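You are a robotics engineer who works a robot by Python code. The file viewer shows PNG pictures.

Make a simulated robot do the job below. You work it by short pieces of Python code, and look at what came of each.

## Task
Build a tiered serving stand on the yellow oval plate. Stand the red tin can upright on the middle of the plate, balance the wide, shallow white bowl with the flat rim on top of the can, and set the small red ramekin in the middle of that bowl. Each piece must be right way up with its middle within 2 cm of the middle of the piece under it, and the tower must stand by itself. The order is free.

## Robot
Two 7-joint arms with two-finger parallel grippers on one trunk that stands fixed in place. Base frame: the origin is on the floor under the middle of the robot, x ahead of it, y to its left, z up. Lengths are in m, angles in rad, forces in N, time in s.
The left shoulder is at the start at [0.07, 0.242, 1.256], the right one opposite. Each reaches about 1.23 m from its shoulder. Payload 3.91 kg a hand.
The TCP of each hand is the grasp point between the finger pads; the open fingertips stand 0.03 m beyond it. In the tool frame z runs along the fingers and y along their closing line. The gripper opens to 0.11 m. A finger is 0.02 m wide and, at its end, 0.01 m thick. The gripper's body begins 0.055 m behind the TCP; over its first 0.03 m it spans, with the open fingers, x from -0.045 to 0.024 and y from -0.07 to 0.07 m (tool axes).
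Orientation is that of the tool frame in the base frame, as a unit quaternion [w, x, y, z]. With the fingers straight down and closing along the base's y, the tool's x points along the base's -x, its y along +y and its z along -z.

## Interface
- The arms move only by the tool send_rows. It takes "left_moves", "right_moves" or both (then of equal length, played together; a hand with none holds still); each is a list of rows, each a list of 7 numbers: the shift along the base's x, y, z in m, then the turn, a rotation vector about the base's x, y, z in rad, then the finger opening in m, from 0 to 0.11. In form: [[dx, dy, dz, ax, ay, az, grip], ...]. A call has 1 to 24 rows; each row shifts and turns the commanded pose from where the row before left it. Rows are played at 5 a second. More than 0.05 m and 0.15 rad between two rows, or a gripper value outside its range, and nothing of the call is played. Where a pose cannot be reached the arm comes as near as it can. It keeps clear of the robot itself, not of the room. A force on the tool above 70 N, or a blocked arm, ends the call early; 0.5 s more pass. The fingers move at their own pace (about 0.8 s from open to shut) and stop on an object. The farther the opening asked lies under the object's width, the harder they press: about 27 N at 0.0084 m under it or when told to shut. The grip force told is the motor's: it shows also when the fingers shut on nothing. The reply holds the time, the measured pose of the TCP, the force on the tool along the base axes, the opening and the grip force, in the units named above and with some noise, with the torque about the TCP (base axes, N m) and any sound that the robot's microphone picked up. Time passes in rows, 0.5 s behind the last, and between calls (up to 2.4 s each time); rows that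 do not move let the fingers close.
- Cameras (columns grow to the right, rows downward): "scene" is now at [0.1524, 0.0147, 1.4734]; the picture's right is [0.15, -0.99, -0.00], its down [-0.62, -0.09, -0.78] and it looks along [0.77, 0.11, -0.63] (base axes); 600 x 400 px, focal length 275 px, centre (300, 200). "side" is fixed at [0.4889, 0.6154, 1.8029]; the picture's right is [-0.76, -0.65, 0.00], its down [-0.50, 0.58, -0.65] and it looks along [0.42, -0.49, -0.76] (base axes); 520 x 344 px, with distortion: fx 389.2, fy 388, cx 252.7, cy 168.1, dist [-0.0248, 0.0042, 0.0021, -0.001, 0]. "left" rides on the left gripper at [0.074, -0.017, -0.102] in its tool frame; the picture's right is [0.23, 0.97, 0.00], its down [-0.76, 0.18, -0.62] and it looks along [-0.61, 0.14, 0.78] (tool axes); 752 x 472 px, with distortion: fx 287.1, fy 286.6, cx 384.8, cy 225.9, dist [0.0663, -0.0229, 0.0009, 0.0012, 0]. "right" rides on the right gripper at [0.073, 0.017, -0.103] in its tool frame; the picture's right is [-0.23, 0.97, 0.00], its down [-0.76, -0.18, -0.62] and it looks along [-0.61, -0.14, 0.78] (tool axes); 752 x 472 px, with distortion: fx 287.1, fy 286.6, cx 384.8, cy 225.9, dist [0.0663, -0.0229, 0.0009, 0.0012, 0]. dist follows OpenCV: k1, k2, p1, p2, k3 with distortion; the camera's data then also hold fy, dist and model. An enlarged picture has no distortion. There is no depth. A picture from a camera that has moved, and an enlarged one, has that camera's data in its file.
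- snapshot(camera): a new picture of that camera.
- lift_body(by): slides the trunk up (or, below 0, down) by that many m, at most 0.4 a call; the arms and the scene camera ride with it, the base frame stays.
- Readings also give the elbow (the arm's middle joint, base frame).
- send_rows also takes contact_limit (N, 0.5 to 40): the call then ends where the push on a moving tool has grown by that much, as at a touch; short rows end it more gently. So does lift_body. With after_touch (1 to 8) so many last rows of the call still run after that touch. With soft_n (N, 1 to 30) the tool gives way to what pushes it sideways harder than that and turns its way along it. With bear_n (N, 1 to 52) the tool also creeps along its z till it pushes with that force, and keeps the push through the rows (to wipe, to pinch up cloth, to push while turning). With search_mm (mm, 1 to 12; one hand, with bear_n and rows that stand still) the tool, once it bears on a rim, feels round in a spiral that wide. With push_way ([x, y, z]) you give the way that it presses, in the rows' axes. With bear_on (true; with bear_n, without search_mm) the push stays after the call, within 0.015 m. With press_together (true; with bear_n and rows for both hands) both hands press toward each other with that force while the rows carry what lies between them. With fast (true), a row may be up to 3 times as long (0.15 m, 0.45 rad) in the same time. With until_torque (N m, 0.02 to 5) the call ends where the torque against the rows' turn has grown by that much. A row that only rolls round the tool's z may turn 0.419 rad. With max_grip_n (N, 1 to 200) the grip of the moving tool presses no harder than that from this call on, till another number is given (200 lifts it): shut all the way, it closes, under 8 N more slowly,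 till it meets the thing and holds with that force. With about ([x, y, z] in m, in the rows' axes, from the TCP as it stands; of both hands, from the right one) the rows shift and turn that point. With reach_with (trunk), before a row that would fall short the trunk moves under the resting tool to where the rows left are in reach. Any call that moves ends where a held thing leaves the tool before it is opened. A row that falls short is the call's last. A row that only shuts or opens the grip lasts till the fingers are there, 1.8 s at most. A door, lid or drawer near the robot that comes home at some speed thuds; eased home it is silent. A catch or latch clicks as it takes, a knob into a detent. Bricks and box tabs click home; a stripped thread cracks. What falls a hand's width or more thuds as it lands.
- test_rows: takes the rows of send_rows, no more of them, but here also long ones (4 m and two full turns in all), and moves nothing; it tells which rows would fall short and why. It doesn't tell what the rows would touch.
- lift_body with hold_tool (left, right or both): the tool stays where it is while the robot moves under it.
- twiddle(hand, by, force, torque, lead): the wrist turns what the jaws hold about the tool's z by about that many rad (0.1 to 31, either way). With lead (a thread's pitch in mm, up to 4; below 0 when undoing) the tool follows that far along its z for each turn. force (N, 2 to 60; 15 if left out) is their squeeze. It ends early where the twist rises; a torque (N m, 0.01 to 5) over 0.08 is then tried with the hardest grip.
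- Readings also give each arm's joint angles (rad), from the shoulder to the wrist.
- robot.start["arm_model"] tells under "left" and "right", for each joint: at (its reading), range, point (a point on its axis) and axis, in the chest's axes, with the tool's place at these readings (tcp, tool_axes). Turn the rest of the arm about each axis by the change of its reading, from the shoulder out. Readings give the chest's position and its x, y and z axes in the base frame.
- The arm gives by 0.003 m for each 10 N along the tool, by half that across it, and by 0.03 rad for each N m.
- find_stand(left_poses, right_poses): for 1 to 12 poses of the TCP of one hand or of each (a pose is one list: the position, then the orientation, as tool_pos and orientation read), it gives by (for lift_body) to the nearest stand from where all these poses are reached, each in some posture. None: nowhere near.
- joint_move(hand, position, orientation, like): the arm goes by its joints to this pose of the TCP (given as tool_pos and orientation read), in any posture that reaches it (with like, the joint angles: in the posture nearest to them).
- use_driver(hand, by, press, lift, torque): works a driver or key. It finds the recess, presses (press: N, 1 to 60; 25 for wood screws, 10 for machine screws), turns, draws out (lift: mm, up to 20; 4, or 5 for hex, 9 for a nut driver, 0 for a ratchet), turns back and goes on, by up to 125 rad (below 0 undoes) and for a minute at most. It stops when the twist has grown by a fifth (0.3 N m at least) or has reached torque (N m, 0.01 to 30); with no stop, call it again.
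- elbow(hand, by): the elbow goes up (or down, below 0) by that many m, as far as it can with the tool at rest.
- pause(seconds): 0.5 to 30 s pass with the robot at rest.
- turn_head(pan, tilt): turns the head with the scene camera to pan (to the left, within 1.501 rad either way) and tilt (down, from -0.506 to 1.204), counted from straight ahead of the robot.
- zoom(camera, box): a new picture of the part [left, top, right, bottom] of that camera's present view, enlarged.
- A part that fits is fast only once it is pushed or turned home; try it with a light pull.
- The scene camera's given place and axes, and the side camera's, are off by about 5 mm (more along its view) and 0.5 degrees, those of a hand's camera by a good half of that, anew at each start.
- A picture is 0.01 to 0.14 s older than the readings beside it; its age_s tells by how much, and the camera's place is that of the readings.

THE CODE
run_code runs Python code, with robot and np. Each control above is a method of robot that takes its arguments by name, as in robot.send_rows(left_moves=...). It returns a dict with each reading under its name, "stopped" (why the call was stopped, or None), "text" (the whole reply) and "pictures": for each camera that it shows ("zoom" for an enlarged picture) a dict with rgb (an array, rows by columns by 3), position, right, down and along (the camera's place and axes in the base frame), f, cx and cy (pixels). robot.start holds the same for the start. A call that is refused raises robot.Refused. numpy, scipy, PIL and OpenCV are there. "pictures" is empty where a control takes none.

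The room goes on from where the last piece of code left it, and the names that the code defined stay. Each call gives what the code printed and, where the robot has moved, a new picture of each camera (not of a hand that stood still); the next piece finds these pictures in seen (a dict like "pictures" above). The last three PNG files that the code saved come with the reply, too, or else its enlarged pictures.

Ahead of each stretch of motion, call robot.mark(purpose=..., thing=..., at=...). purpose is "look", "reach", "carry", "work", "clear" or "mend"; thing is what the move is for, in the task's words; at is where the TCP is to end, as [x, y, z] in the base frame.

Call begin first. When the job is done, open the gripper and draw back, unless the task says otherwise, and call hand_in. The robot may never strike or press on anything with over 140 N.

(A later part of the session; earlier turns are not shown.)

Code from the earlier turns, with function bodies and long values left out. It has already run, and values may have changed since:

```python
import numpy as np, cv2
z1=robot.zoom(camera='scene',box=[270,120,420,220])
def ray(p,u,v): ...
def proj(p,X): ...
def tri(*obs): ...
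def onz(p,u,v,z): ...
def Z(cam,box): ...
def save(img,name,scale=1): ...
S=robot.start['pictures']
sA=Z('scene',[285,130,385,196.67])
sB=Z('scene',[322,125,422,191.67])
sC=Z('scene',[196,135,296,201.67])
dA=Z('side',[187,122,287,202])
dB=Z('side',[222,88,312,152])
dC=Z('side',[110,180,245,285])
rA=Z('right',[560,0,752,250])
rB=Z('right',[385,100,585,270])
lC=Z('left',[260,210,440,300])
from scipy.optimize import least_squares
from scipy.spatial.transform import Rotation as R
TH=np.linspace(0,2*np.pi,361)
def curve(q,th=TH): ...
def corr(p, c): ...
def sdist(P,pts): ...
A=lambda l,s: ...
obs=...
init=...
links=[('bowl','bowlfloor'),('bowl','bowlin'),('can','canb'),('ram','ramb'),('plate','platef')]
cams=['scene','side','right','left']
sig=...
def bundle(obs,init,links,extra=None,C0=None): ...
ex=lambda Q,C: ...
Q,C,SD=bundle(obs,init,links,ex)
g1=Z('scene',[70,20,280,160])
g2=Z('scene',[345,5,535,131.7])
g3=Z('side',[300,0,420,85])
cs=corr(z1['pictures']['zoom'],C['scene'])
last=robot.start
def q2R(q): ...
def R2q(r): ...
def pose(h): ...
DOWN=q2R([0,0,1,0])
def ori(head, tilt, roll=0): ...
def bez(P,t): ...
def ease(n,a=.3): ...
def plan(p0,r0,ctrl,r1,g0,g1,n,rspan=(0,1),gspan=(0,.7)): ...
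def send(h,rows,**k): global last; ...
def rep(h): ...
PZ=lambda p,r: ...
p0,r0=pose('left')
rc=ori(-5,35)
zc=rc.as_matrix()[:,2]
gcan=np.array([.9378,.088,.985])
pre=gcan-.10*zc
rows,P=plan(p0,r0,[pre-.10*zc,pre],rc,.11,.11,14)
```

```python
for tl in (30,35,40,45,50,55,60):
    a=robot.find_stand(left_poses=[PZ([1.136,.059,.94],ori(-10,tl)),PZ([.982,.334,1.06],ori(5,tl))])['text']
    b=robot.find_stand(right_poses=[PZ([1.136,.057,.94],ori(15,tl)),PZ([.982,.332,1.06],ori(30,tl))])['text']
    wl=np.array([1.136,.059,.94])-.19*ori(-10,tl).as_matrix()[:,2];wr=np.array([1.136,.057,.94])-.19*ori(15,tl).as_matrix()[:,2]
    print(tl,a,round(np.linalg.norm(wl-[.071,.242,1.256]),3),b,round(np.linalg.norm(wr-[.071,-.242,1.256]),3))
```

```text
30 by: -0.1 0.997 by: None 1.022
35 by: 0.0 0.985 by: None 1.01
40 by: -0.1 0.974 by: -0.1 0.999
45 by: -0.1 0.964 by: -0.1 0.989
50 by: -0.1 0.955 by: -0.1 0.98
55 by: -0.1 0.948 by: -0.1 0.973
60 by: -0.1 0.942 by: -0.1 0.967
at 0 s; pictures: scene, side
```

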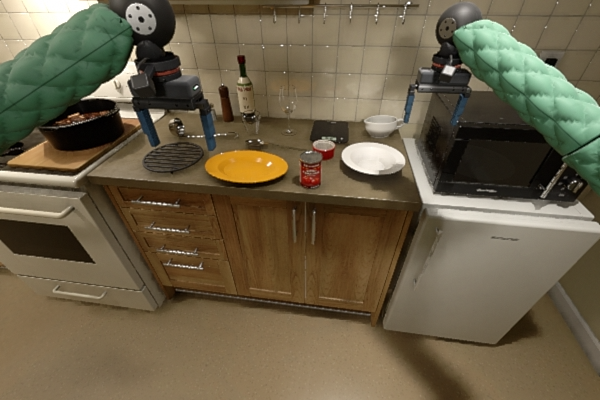

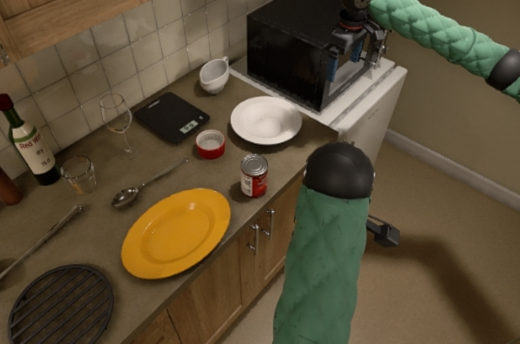

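```python
cS=lambda p:corr(p,C['scene']); cD=lambda p:corr(p,C['side']); cL=lambda p:corr(p,C['left']); cR=lambda p:corr(p,C['right'])
print(tri((cS(g2),712/2,738/2),(cD(g3),212/2,400/2)))
print(tri((cS(S['scene']),434,193),(cD(S['side']),320,112)))
print('glass',tri((cS(S['scene']),289,132),(cD(S['side']),128,151)),tri((cS(S['scene']),287,88),(cD(S['side']),112,101)))
print('spoon end',tri((cS(sA),262/2,238/2),(cD(dA),95/2,305/2)))
print('scale',onz(cS(sA),310/2,135/2,.915),onz(cS(sA),750/2,155/2,.915))
print(robot.find_stand(left_poses=[PZ([1.136,.059,.94],ori(-10,35))])['text'],robot.find_stand(left_poses=[PZ([1.141,.059,.935],ori(-10,40))])['text'])
```

```text
(array([ 1.0406, -0.364 ,  1.1131]), [np.float64(0.001069256180679778), np.float64(0.0010692561806796598)])
(array([ 1.0075, -0.3623,  0.8585]), [np.float64(0.003908118455196155), np.float64(0.003908118455196308)])
glass (array([1.337 , 0.2349, 0.9038]), [np.float64(0.0006412024333184115), np.float64(0.0006412024333182834)]) (array([1.3308, 0.2348, 1.1082]), [np.float64(0.0021401001859630755), np.float64(0.002140100185962962)])
spoon end (array([1.1727, 0.1301, 0.9066]), [np.float64(0.00022890787056589244), np.float64(0.00022890787056573905)])
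scale [1.2349 0.1204 0.915 ] [ 1.2401 -0.038   0.915 ]
by: -0.1 by: -0.1
at 0 s; pictures: scene, side
```

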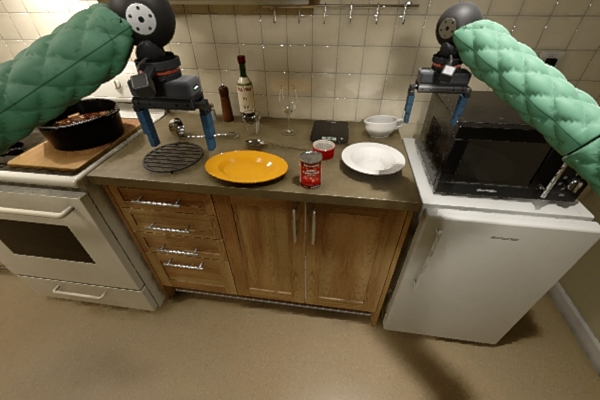

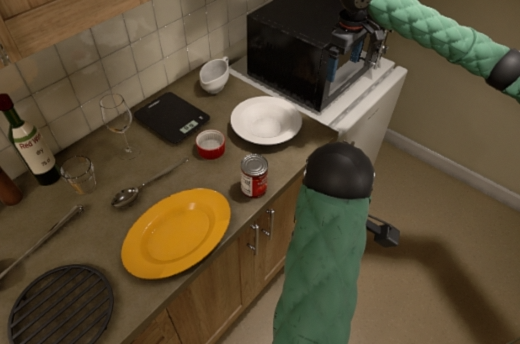

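```python
robot.mark(purpose='reach',thing='red tin can',at=gcan.tolist())
last=robot.lift_body(by=-0.12); rep('left'); rep('right')
p0,r0=pose('left');pre=gcan-.095*zc
rows,P=plan(p0,r0,[pre-.06*zc,pre],rc,.11,.11,12)
print(P);t=robot.test_rows(left_moves=rows)['text'];print(t)
if 'every row' in t: send('left',rows)
print(pre)
```

```text
t 2.0 stopped None pos [0.6088, 0.3161, 1.1226] z [-0.002  0.    -1.   ] y [0. 1. 0.] F [-1.0, -1.2, 0.3] T [0.0, 0.01, 0.05] open 0.1098 gF 0.0 []
t 2.0 stopped None pos [0.8904, -0.2294, 1.0806] z [-0.004 -0.004 -1.   ] y [-0.002  1.    -0.004] F [0.1, -0.9, 0.4] T [-0.01, 0.01, -0.02] open 0.1102 gF 0.1 []
[[0.6088 0.3161 1.1226]
 [0.615  0.3104 1.1223]
 [0.6324 0.2945 1.1214]
 [0.6579 0.2714 1.1199]
 [0.6867 0.2455 1.1177]
 [0.7157 0.2199 1.1149]
 [0.7449 0.1945 1.1114]
 [0.7742 0.1695 1.1069]
 [0.8038 0.1451 1.101 ]
 [0.8337 0.1219 1.0927]
 [0.8605 0.1033 1.0815]
 [0.8781 0.0941 1.0691]
 [0.8835 0.0927 1.0628]]
every row is in reach
t 5.6 stopped None pos [0.8828, 0.0911, 1.0617] z [ 0.5694 -0.0462 -0.8208] y [0.0816 0.9967 0.0005] F [-0.5, -0.1, 0.7] T [0.0, -0.03, 0.02] open 0.1098 gF 0.0 []
[0.8835 0.0927 1.0628]
at 6 s; pictures: scene, right, left, side
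```

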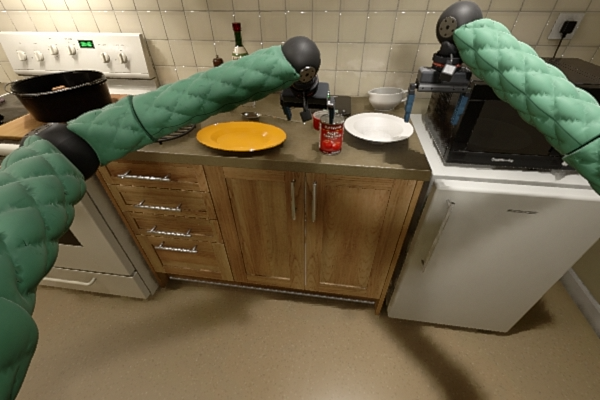

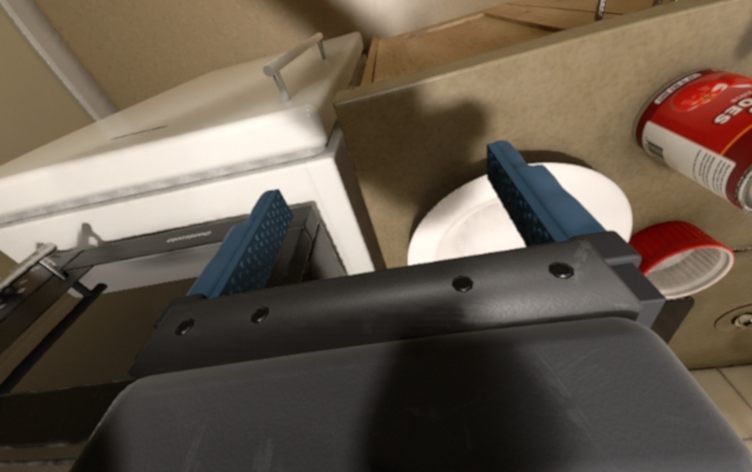

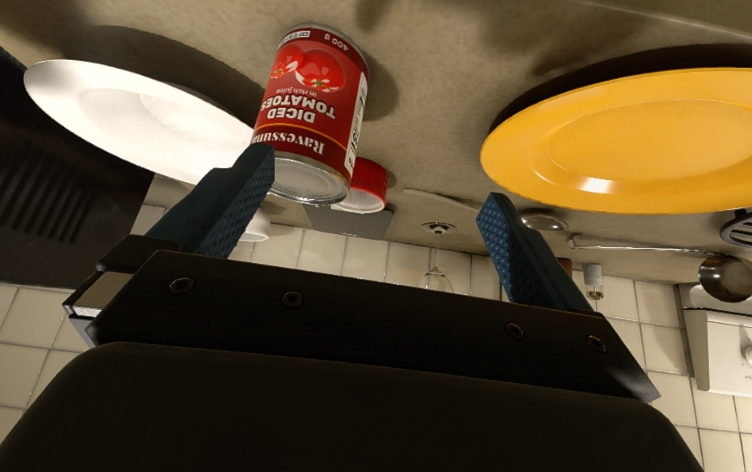

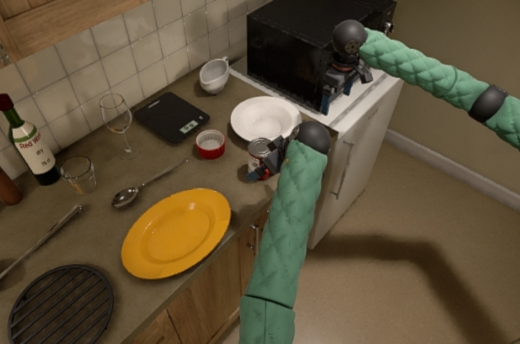

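```python
def over(p,cs,scale=2,pts=None,step=6):
    im=cv2.resize(np.ascontiguousarray(p['rgb']).astype(np.uint8),None,fx=scale,fy=scale,interpolation=cv2.INTER_CUBIC)
    for q in cs:
        X=curve(q)[::step]
        ok=(X-p['position'])@p['along']>0.02
        for u in proj(p,X)[ok]*scale:
            if abs(u).max()<5000: cv2.circle(im,(int(round(u[0])),int(round(u[1]))),1,(0,255,255),-1)
    if pts is not None:
        for u in proj(p,pts)*scale:
            if abs(u).max()<5000: cv2.circle(im,(int(round(u[0])),int(round(u[1]))),3,(0,255,0),-1)
    return im
def tips(h):
    p,r=pose(h);g=last[h+'_opening']/2
    return p+r.apply([[sx*.01,sy*g,.03] for sx in(-1,1) for sy in(-1,1)])
l1=Z('left',[190,10,510,230]); s1=Z('scene',[300,85,420,165]); r1=Z('right',[400,50,752,310]); l1f=seen['left']; r1f=seen['right']
s1p=Z('scene',[190,100,290,166.7])
save(over(cL(l1),Q.values(),1.6,tips('left')),'a.png');save(over(cS(s1),Q.values(),2,np.r_[tips('left'),tips('right')]),'b.png');save(over(cR(r1),Q.values(),1.6,tips('right')),'c.png')
```

```text
at 6 s; pictures: a.png, b.png, c.png
```

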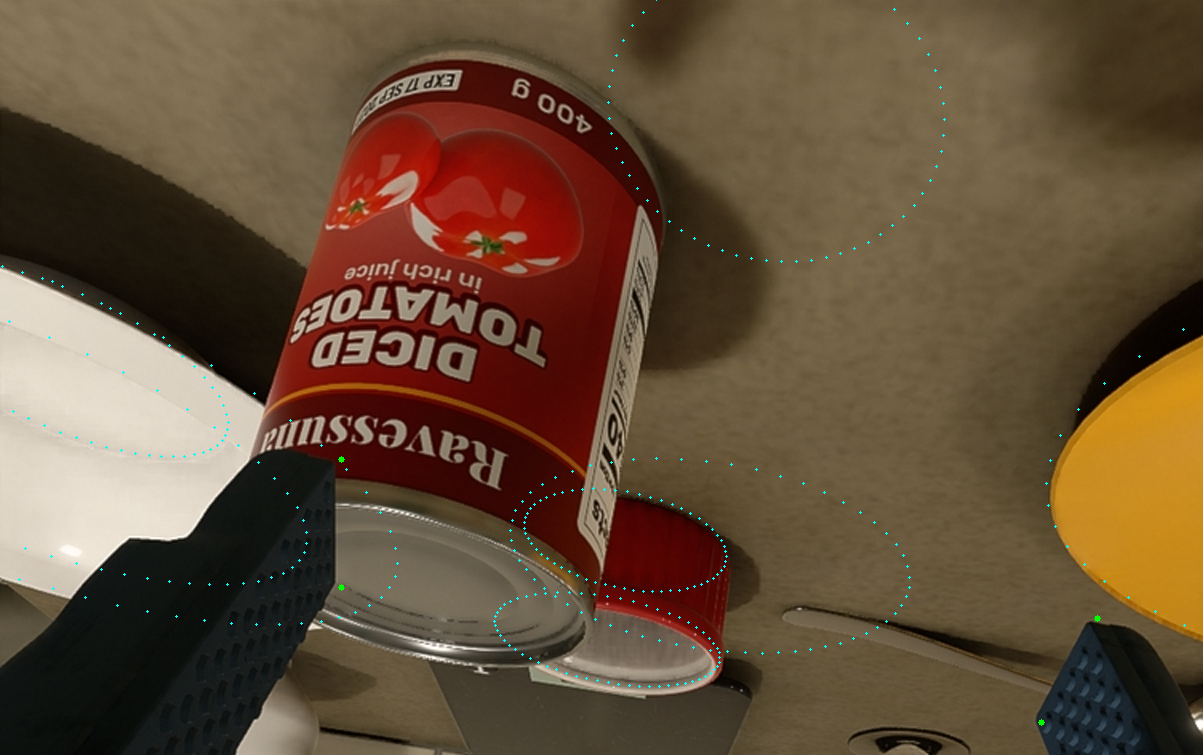

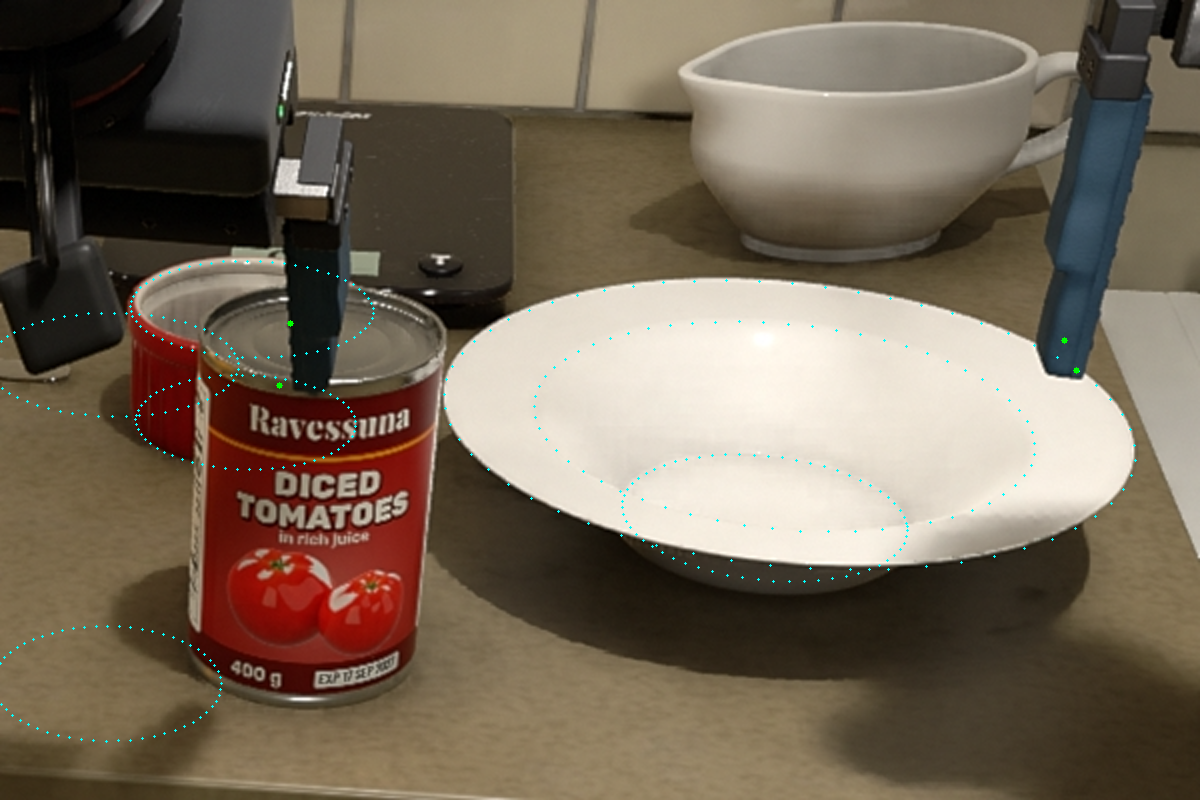

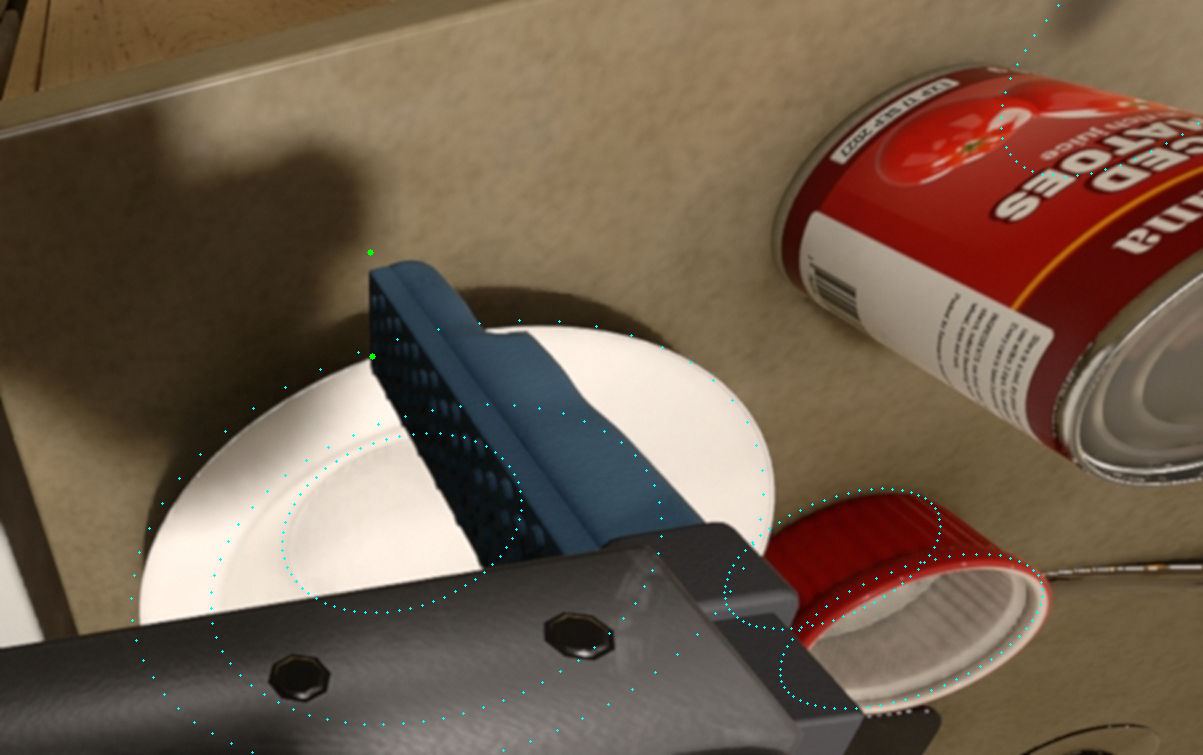

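```python
print(last['text'])
d1=Z('side',[205,105,315,185])
obs2=obs+[
('can2','left',l1,A([(322,626),(400,655),(480,666),(550,659),(592,628)],1.6)),
('can2b','left',l1,A([(362,100),(400,58),(470,41),(550,62),(620,113),(660,180)],1.6)),
('can2','scene',s1,A([(200,332),(235,297),(280,287),(380,291),(446,335),(410,370),(350,381),(250,372)],2)),
('can2b','scene',s1,A([(194,670),(240,699),(300,708),(360,701),(405,675)],2)),
('can2','right',r1,A([(1062,430),(1085,468),(1150,485),(1195,481)],1.6)),
('can2b','right',r1,A([(773,245),(795,180),(860,110),(930,73),(980,63)],1.6)),
('bowl','scene',s1,A([(444,395),(480,336),(600,289),(730,278),(900,299),(1020,335),(1134,445),(1080,520),(950,562),(850,567),(700,549),(550,502),(470,447)],2)),
('bowl','right',r1,A([(140,600),(170,512),(250,422),(340,368),(560,326),(680,357),(750,420),(774,500)],1.6)),
('ram','right',r1,A([(1050,595),(1020,657),(950,697)],1.6)),
('ram','left',l1,A([(722,660),(700,686),(640,695),(570,683)],1.6)),
('ramb','left',l1,A([(630,495),(680,510),(715,535)],1.6)),
('plate','left',l1,A([(1050,500),(1080,424),(1140,370),(1200,336),(1080,562),(1140,607),(1200,637)],1.6)),
('bowl','left',l1,A([(10,271),(100,311),(200,368),(260,404)],1.6)),
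]
init2=dict({k:list(v) for k,v in Q.items()},can2=[.98,.02,1.0136,.0376],can2b=[.98,.02,.9045,.0372])
links2=links+[('can2','can2b')]
ex2=lambda Q,C:np.r_[ex(Q,C),(Q['can2'][2:]-Q['can'][2:])/.0005,(Q['can2b'][2:]-Q['canb'][2:])/.0005]
Q2,C2,SD=bundle(obs2,init2,links2,ex2,C)
for n in Q2: print(n,Q2[n],SD[n][:3])
print(C2); C=C2
now=[Q2[k] for k in Q2 if k not in('can','canb')]
l1b=Z('left',[190,10,510,230])
save(over(cL(l1b),now,1.6,tips('left')),'a.png');save(over(cD(d1),now,2,tips('left')),'b.png')
```

```text
time: 5.6
left_tool_pos: [0.8828, 0.0911, 1.0617]
left_orientation: [0.299, 0.039, 0.953, -0.012]
left_contact_force: [-0.5, -0.1, 0.7]
left_ft_torque: [0.0, -0.03, 0.02]
left_opening: 0.1098
left_gripper_force: 0.0
left_joint angles: [1.473, 0.618, -1.267, 1.784, 1.011, -1.51, 1.012]
left_elbow: [0.531, 0.5275, 1.1016]
right_tool_pos: [0.8919, -0.2304, 1.0798]
right_orientation: [-0.002, -0.001, 1.0, -0.001]
right_contact_force: [0.4, -0.1, 0.8]
right_ft_torque: [0.0, 0.02, -0.01]
right_opening: 0.1102
right_gripper_force: 0.1
right_joint angles: [1.382, 0.597, -0.983, 1.473, 1.337, -2.021, 0.775]
right_elbow: [0.5324, -0.5206, 1.0678]
left joints allow a turn about the tool's z of: [4.189, -2.967]
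trunk travel left (down, up): [-0.581, 0.359]
chest position: [0.0126, -0.0004, 1.1342]
chest axes: [[0.9999, 0.0, -0.0113], [0.0, 1.0, 0.0004], [0.0113, -0.0004, 0.9999]]
head pan, tilt: [0.147, 0.672]
bowl scene 0.48; bowl side 0.34; bowl right 0.84; bowlfloor scene 0.56; bowlfloor side 0.47; bowlfloor right 0.91; bowlin scene 1.38; bowlin side 1.41; bowlin right 3.08; can scene 1.24; can side 0.55; can right 1.85; canb scene 0.71; canb side 0.59; canb right 0.52; ram scene 0.73; ram side 0.7; ram right 1.38; ramb scene 0.41; ramb side 0.58; ramb right 0.52; plate scene 0.51; plate side 0.31; plate left 0.49; platef scene 1.49; platef side 0.72; platef left 0.63; can2 left 1.01; can2b left 0.39; can2 scene 0.68; can2b scene 1.38; can2 right 1.55; can2b right 1.47; bowl scene 0.7; bowl right 1.85; ram right 4.2; ram left 0.96; ramb left 0.68; plate left 0.65; bowl left 0.71; 
bowl [ 1.0661 -0.1273  0.9569  0.1139] [0.0018 0.0018 0.0016]
bowlfloor [ 1.066  -0.1272  0.9187  0.0485] [0.0018 0.0018 0.0017]
bowlin [ 1.0661 -0.1272  0.9542  0.083 ] [0.0018 0.0018 0.0016]
can [0.9332 0.0879 1.02   0.0372] [0.0015 0.0017 0.0016]
canb [0.9332 0.0881 0.9123 0.0365] [0.0016 0.0018 0.0017]
ram [1.1336 0.0582 0.9578 0.0445] [0.0017 0.0019 0.0016]
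ramb [1.1338 0.0583 0.9122 0.0406] [0.0018 0.0019 0.0017]
plate [ 0.9823  0.3315  0.9379  0.1075  0.1553 -0.0552] [0.0017 0.002  0.0017]
platef [ 0.9823  0.3313  0.9183  0.0608  0.0895 -0.057 ] [0.0018 0.002  0.0017]
can2 [0.9604 0.0279 1.0202 0.0372] [0.0016 0.0017 0.0015]
can2b [0.9604 0.0284 0.9121 0.0362] [0.0016 0.0017 0.0016]
{'scene': array([ 0.0033, -0.0052, -0.0002, -0.0038,  0.0011,  0.0093]), 'side': array([-0.0015, -0.0024,  0.0072,  0.0051,  0.0025, -0.0031]), 'right': array([ 0.0015, -0.0027, -0.0059,  0.0008,  0.0016,  0.0068]), 'left': array([-0.0002, -0.0022,  0.0003,  0.005 , -0.0039,  0.0013])}
at 6 s; pictures: a.png, b.png
```

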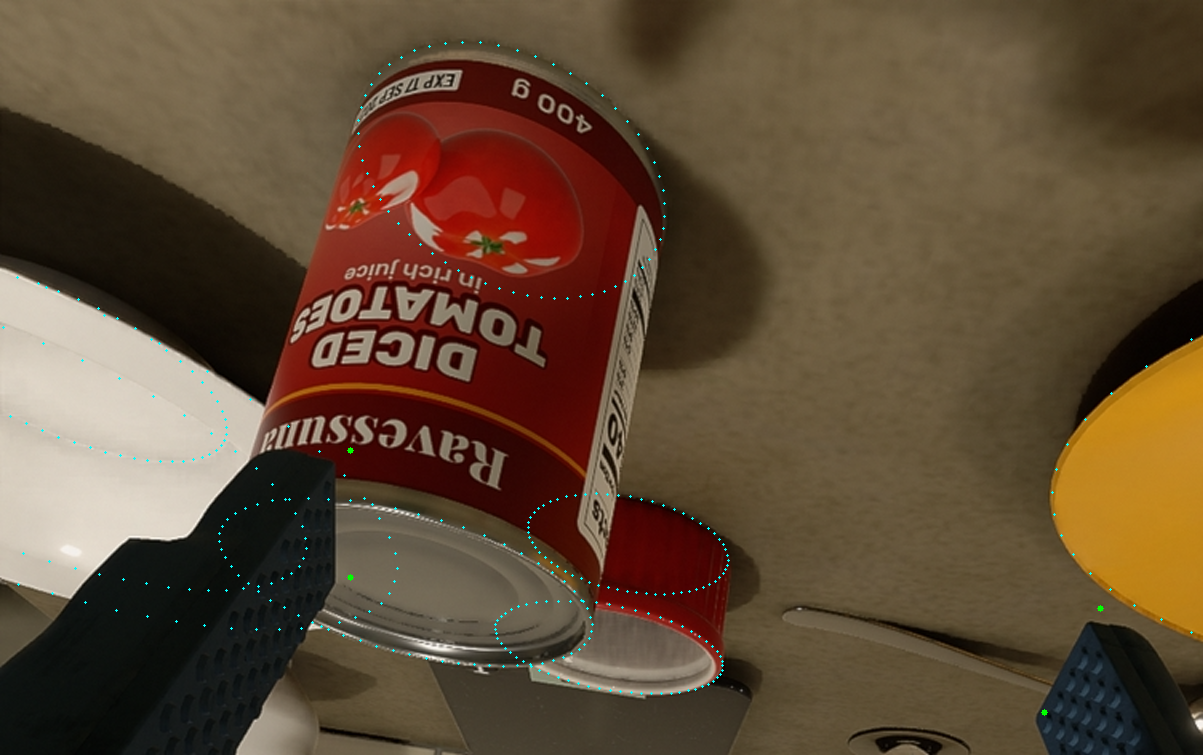

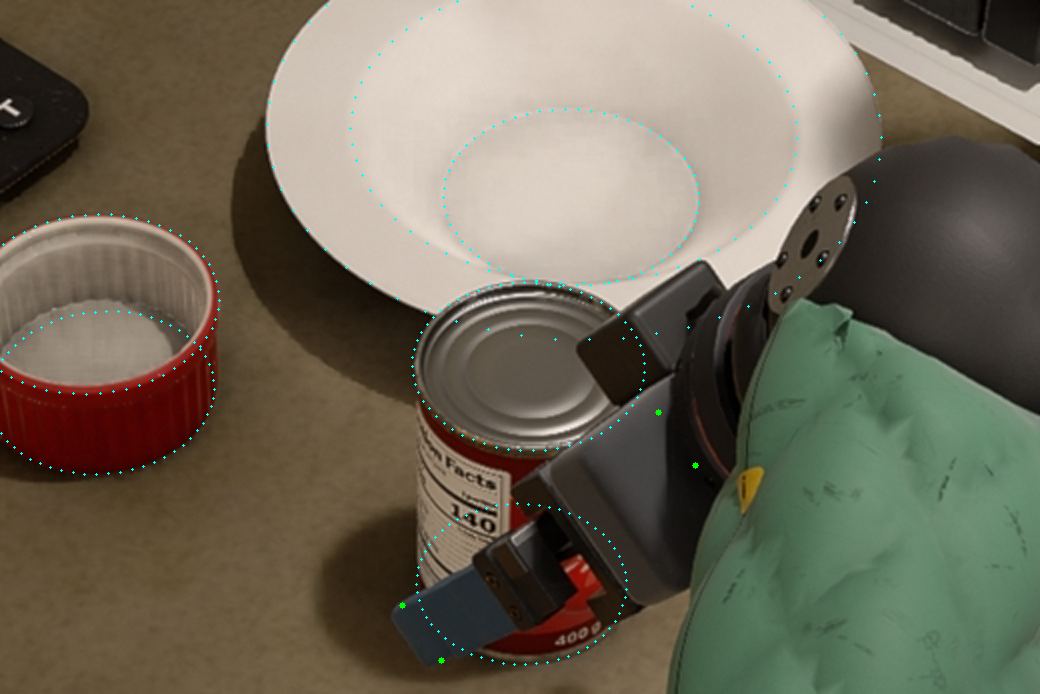

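```python
def handpts(g):
    F=[[x,s*(g/2+t),z] for x in(-.01,0,.01) for s in(-1,1) for z in np.linspace(-.055,.03,18) for t in (0,.01 if z>.003 else .015)]
    B=[[x,y,z] for x in np.linspace(-.045,.024,8) for y in np.linspace(-.062,.062,13) for z in(-.055,-.07,-.085,-.11)]
    return np.array(F),np.array(B)
def sim(p0,r0,rows,sub=4):
    p=p0.copy();r=r0
    for w in rows:
        w=np.array(w)
        for k in range(sub):
            p=p+w[:3]/sub;r=R.from_rotvec(w[3:6]/sub)*r
            yield p,r,w[6]
def dcyl(X,q):
    dr=np.linalg.norm(X[:,:2]-q[:2],axis=1)-q[3];dz=X[:,2]-q[2]
    return np.where((dr<0)&(dz<0),np.maximum(dr,dz),np.hypot(np.maximum(dr,0),np.maximum(dz,0))).min()
p0,r0=pose('left');rc=ori(-15,35);zc=rc.as_matrix()[:,2]
gcan=np.array([.9612,.028,.991])
rows,P=plan(p0,r0,[gcan-.095*zc+[0,-.005,0],gcan-.06*zc,gcan],rc,.11,.11,9,rspan=(0,.6))
cl=[[dcyl(p+r.apply(H),Q2['can2']) for H in handpts(g)] for p,r,g in sim(p0,r0,rows)]
print(P,np.min(cl,0))
t=robot.test_rows(left_moves=rows)['text'];print(t)
if 'every row' in t and np.min(cl)>.008:
    robot.mark(purpose='reach',thing='red tin can',at=gcan.tolist())
    send('left',rows)
    l2=robot.snapshot(camera='left')['pictures']['left'];s2=Z('scene',[285,90,390,160])
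    save(over(cL(l2),now,1.6,tips('left')),'a.png');save(over(cS(s2),now,2,tips('left')),'b.png')
```

```text
[[0.8828 0.0911 1.0617]
 [0.8852 0.0861 1.0623]
 [0.8923 0.0731 1.0627]
 [0.903  0.0575 1.0598]
 [0.9153 0.0454 1.0512]
 [0.9275 0.0381 1.0382]
 [0.939  0.0339 1.0232]
 [0.9499 0.0309 1.0077]
 [0.9581 0.0288 0.9955]
 [0.9612 0.028  0.991 ]] [0.0164 0.0093]
every row is in reach
t 7.8 stopped None pos [0.9615, 0.0284, 0.9941] z [ 0.5556 -0.1485 -0.8181] y [0.2597 0.9657 0.001 ] F [0.2, -0.4, -0.5] T [0.03, 0.01, -0.06] open 0.1098 gF 0.0 []
at 8 s; pictures: scene, left, side, a.png, b.png
```

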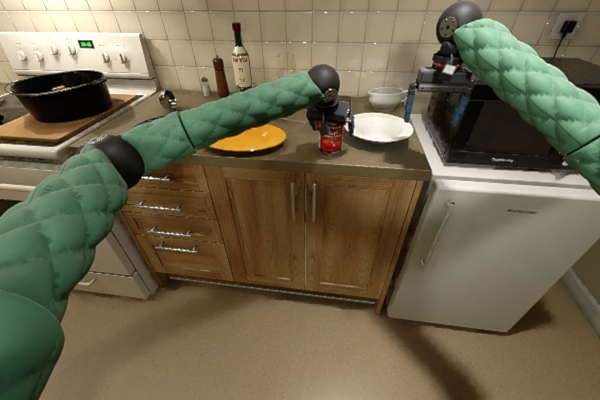

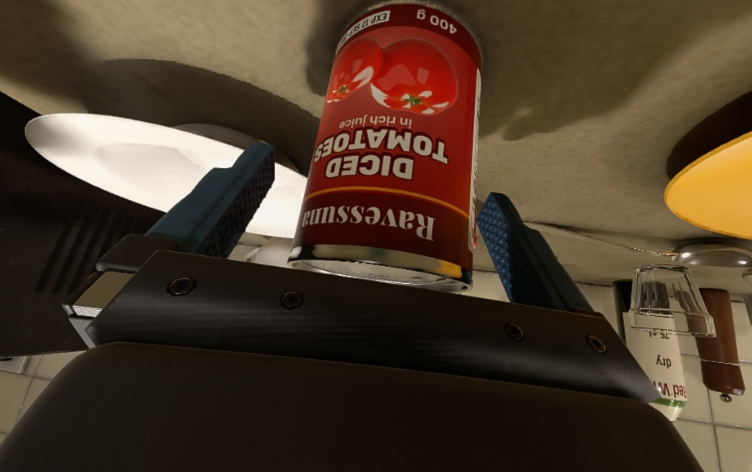

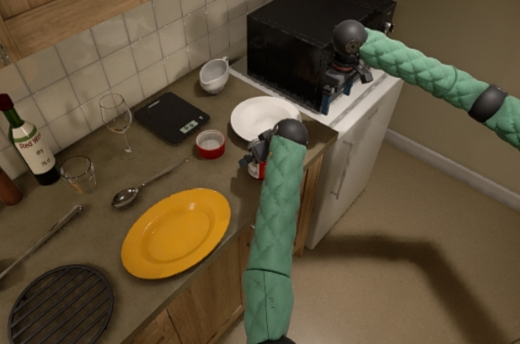

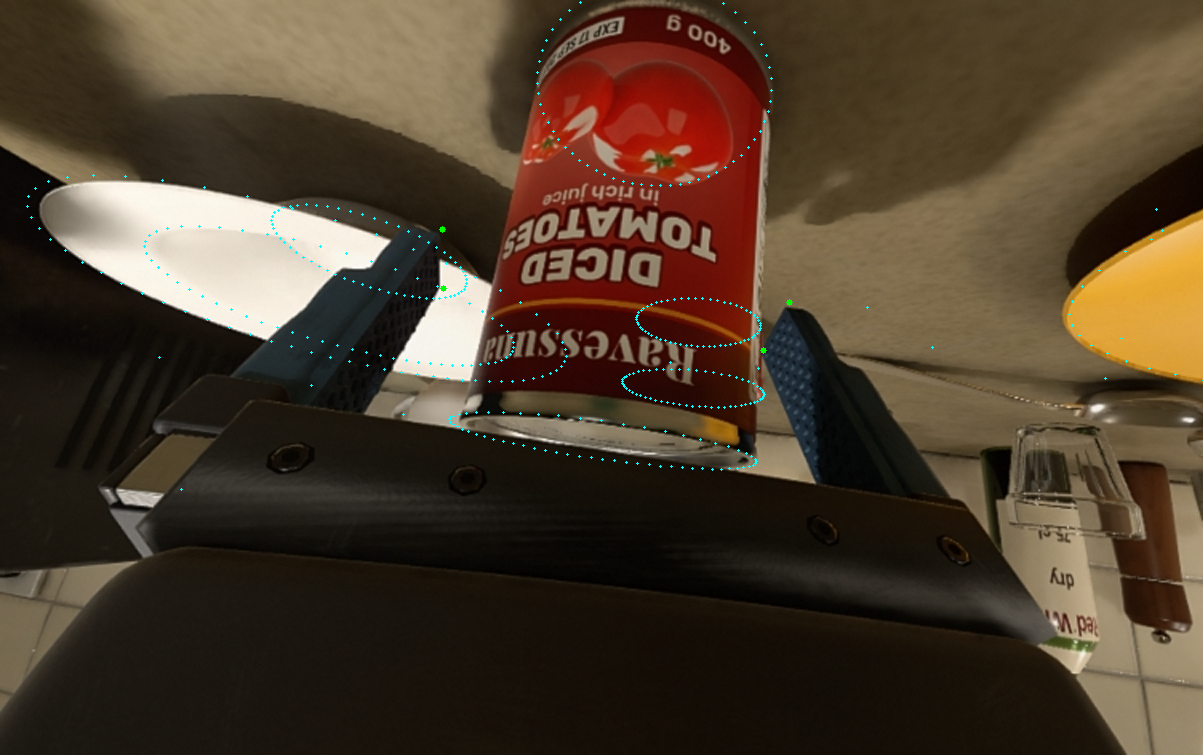

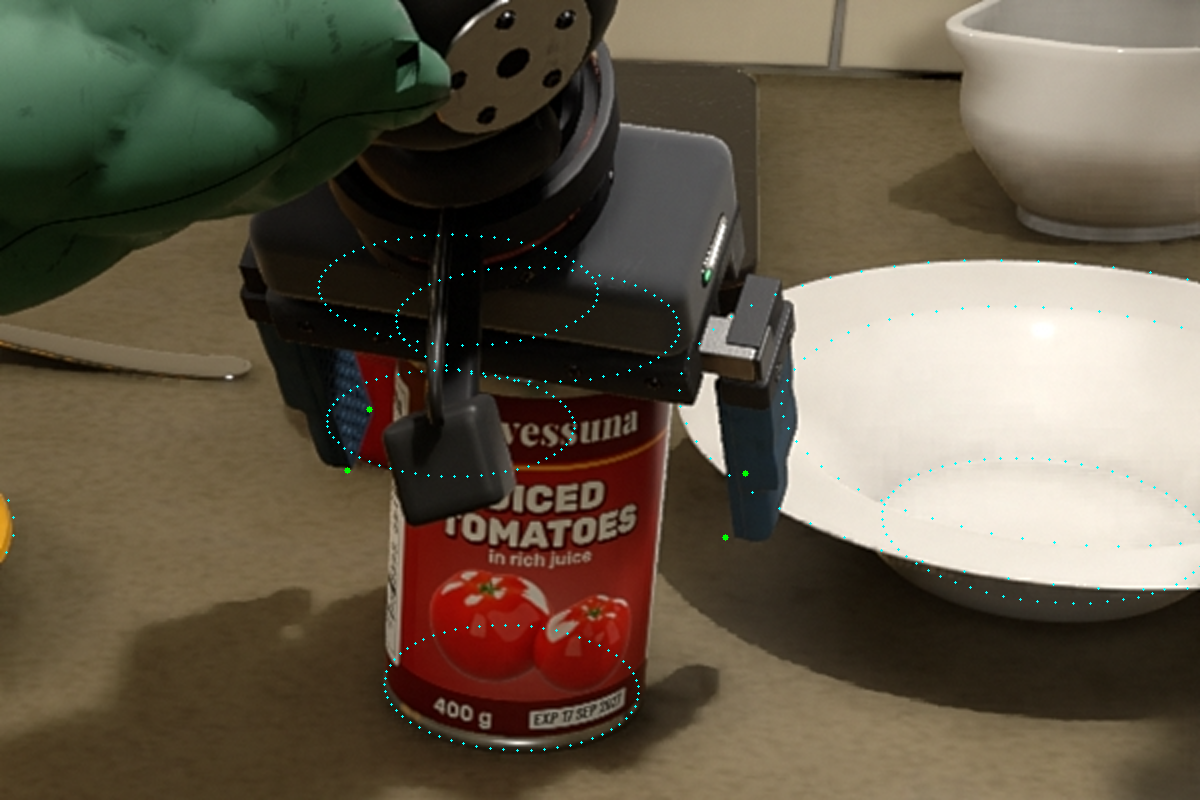

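```python
l2b=Z('left',[15,70,315,260]); l2c=Z('left',[250,0,530,300])
save(np.clip((l2b['rgb']/255.)**.7*255,0,255),'a.png',1.6); save(l2c['rgb'],'b.png',1.6)
s2b=Z('scene',[335,95,435,161.67]); save(np.clip((s2b['rgb']/255.)**.7*255,0,255),'c.png',2)
```

```text
at 8 s; pictures: a.png, b.png, c.png
```

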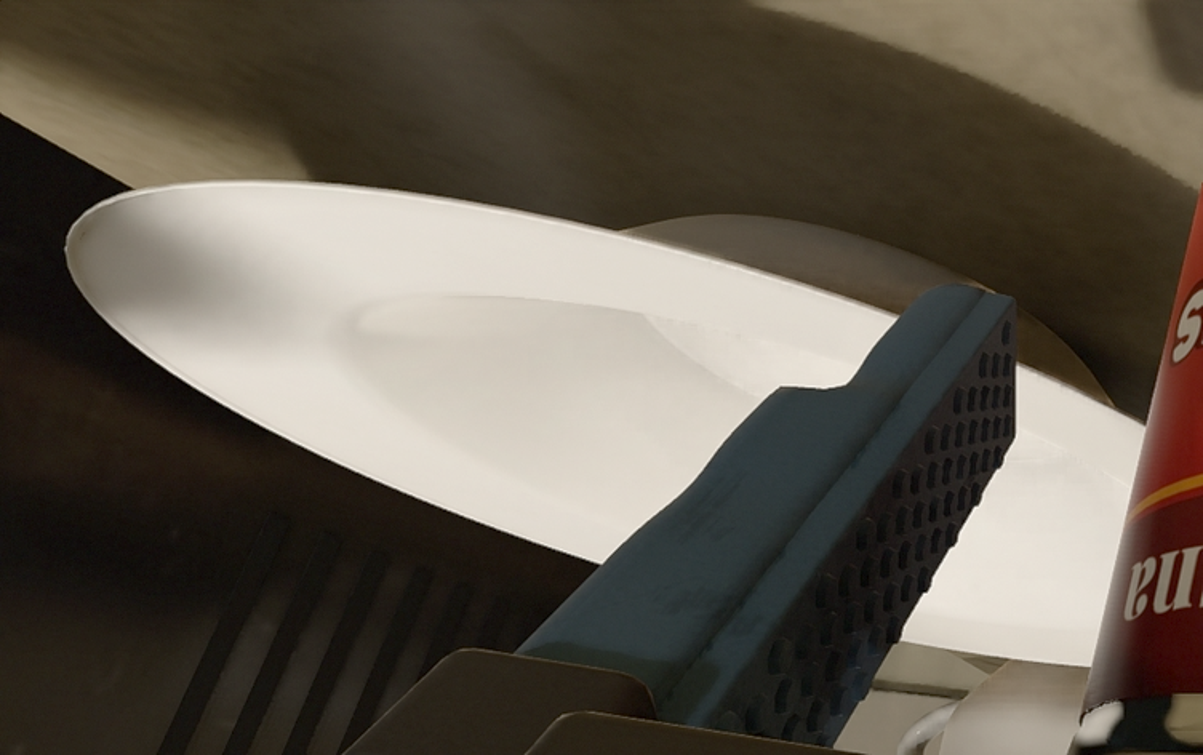

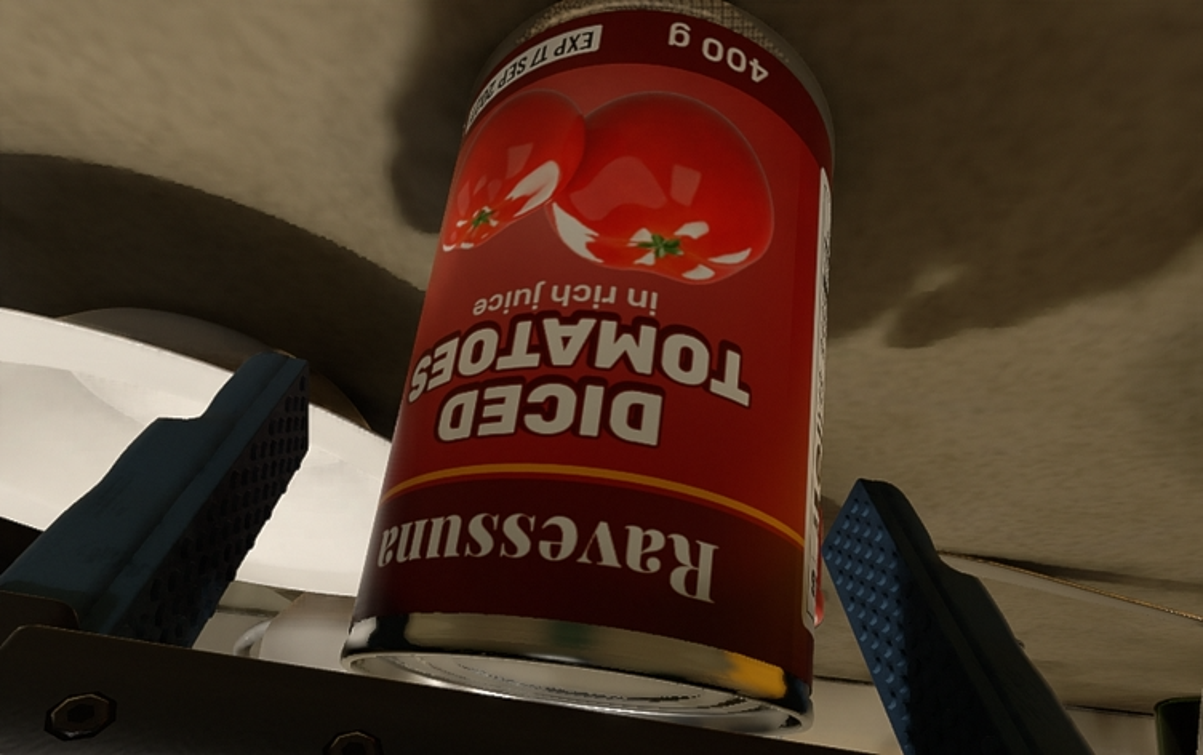

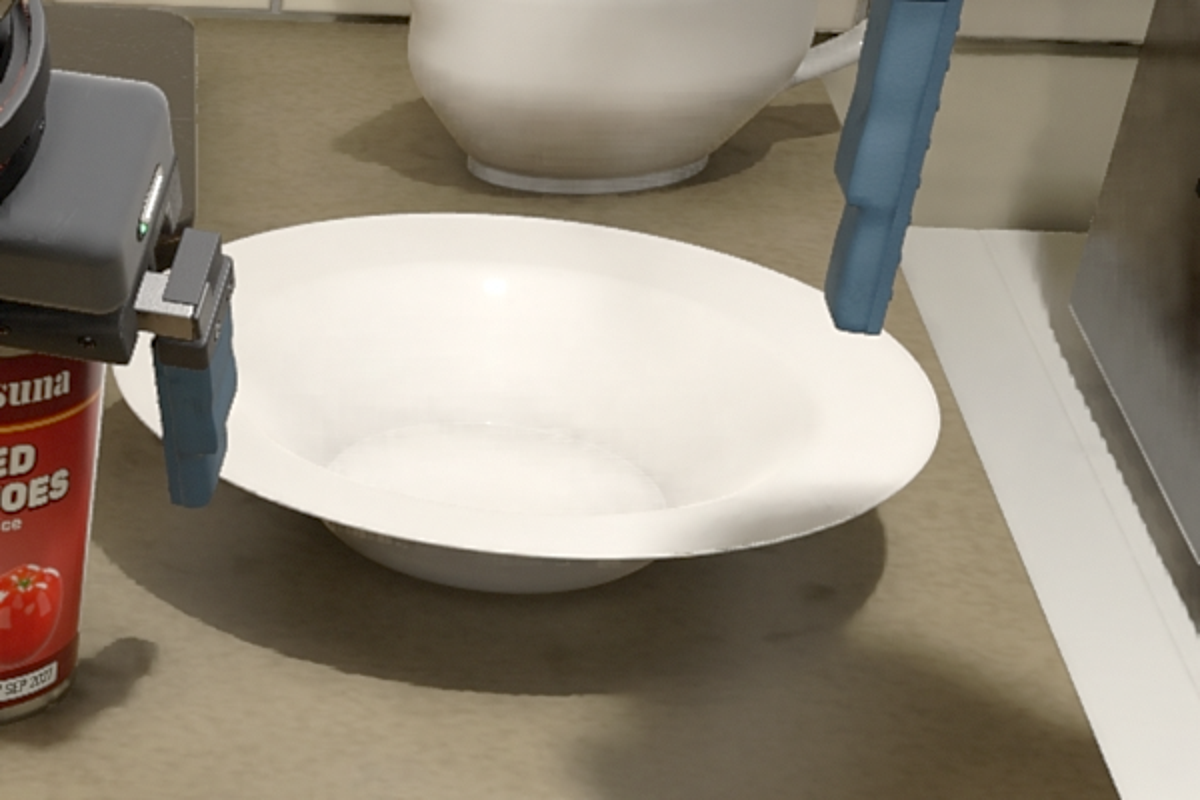

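```python
send('left',[[0,0,0,0,0,0,.06]])
if .068<last['left_opening']<.08 and last['left_gripper_force']>15:
    p0,r0=pose('left'); pgrip=p0.copy()
    place=np.array([.9835,.3322,p0[2]+.006]); hov=place+[0,0,.012]
    robot.mark(purpose='carry',thing='red tin can',at=place.tolist())
    r1_=R.from_euler('z',12,degrees=True)*r0
    rows,P=plan(p0,r0,[p0+[0,0,.085],hov+[0,0,.07],hov],r1_,.06,.06,16,rspan=(.1,.9))
    print(P)
    t=robot.test_rows(left_moves=rows)['text'];print(t)
    if 'every row' in t:
        send('left',rows)
        l3=robot.snapshot(camera='left')['pictures']['left'];s3=Z('scene',[190,95,290,161.67]);d3=Z('side',[110,170,245,285])
        pl=[Q2['plate'],Q2['platef']]
        save(over(cL(l3),pl,1.6,tips('left')),'a.png');save(over(cS(s3),pl,2,tips('left')),'b.png');save(over(cD(d3),pl,2,tips('left')),'c.png')
```

```text
t 9.3 stopped None pos [0.9614, 0.0279, 0.9932] z [ 0.5535 -0.1487 -0.8195] y [0.2665 0.9638 0.0051] F [-0.7, -0.5, 0.4] T [0.0, 0.03, 0.0] open 0.0742 gF 26.9 ['left_mean force: [-0.19, 0.53, 0.15]', 'right_mean force: [0.12, -0.12, -0.19]']
[[0.9614 0.0279 0.9932]
 [0.9614 0.0282 0.9977]
 [0.9617 0.0323 1.0102]
 [0.9627 0.0457 1.0254]
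 [0.9643 0.0675 1.0384]
 [0.9662 0.0936 1.0478]
 [0.9681 0.1207 1.0541]
 [0.9701 0.1483 1.0581]
 [0.9722 0.1761 1.0602]
 [0.9742 0.204  1.0605]
 [0.9762 0.2318 1.0591]
 [0.9782 0.2595 1.0555]
 [0.9802 0.2865 1.0493]
 [0.9819 0.31   1.0399]
 [0.9831 0.326  1.0274]
 [0.9835 0.3318 1.0157]
 [0.9835 0.3322 1.0112]]
every row is in reach
t 13.8 stopped None pos [0.9836, 0.3323, 1.0095] z [ 0.5771 -0.029  -0.8161] y [0.0589 0.9982 0.0062] F [-0.3, 0.2, -5.4] T [-0.01, 0.0, -0.01] open 0.0742 gF 26.9 []
at 14 s; pictures: scene, left, side, a.png, b.png, c.png
```

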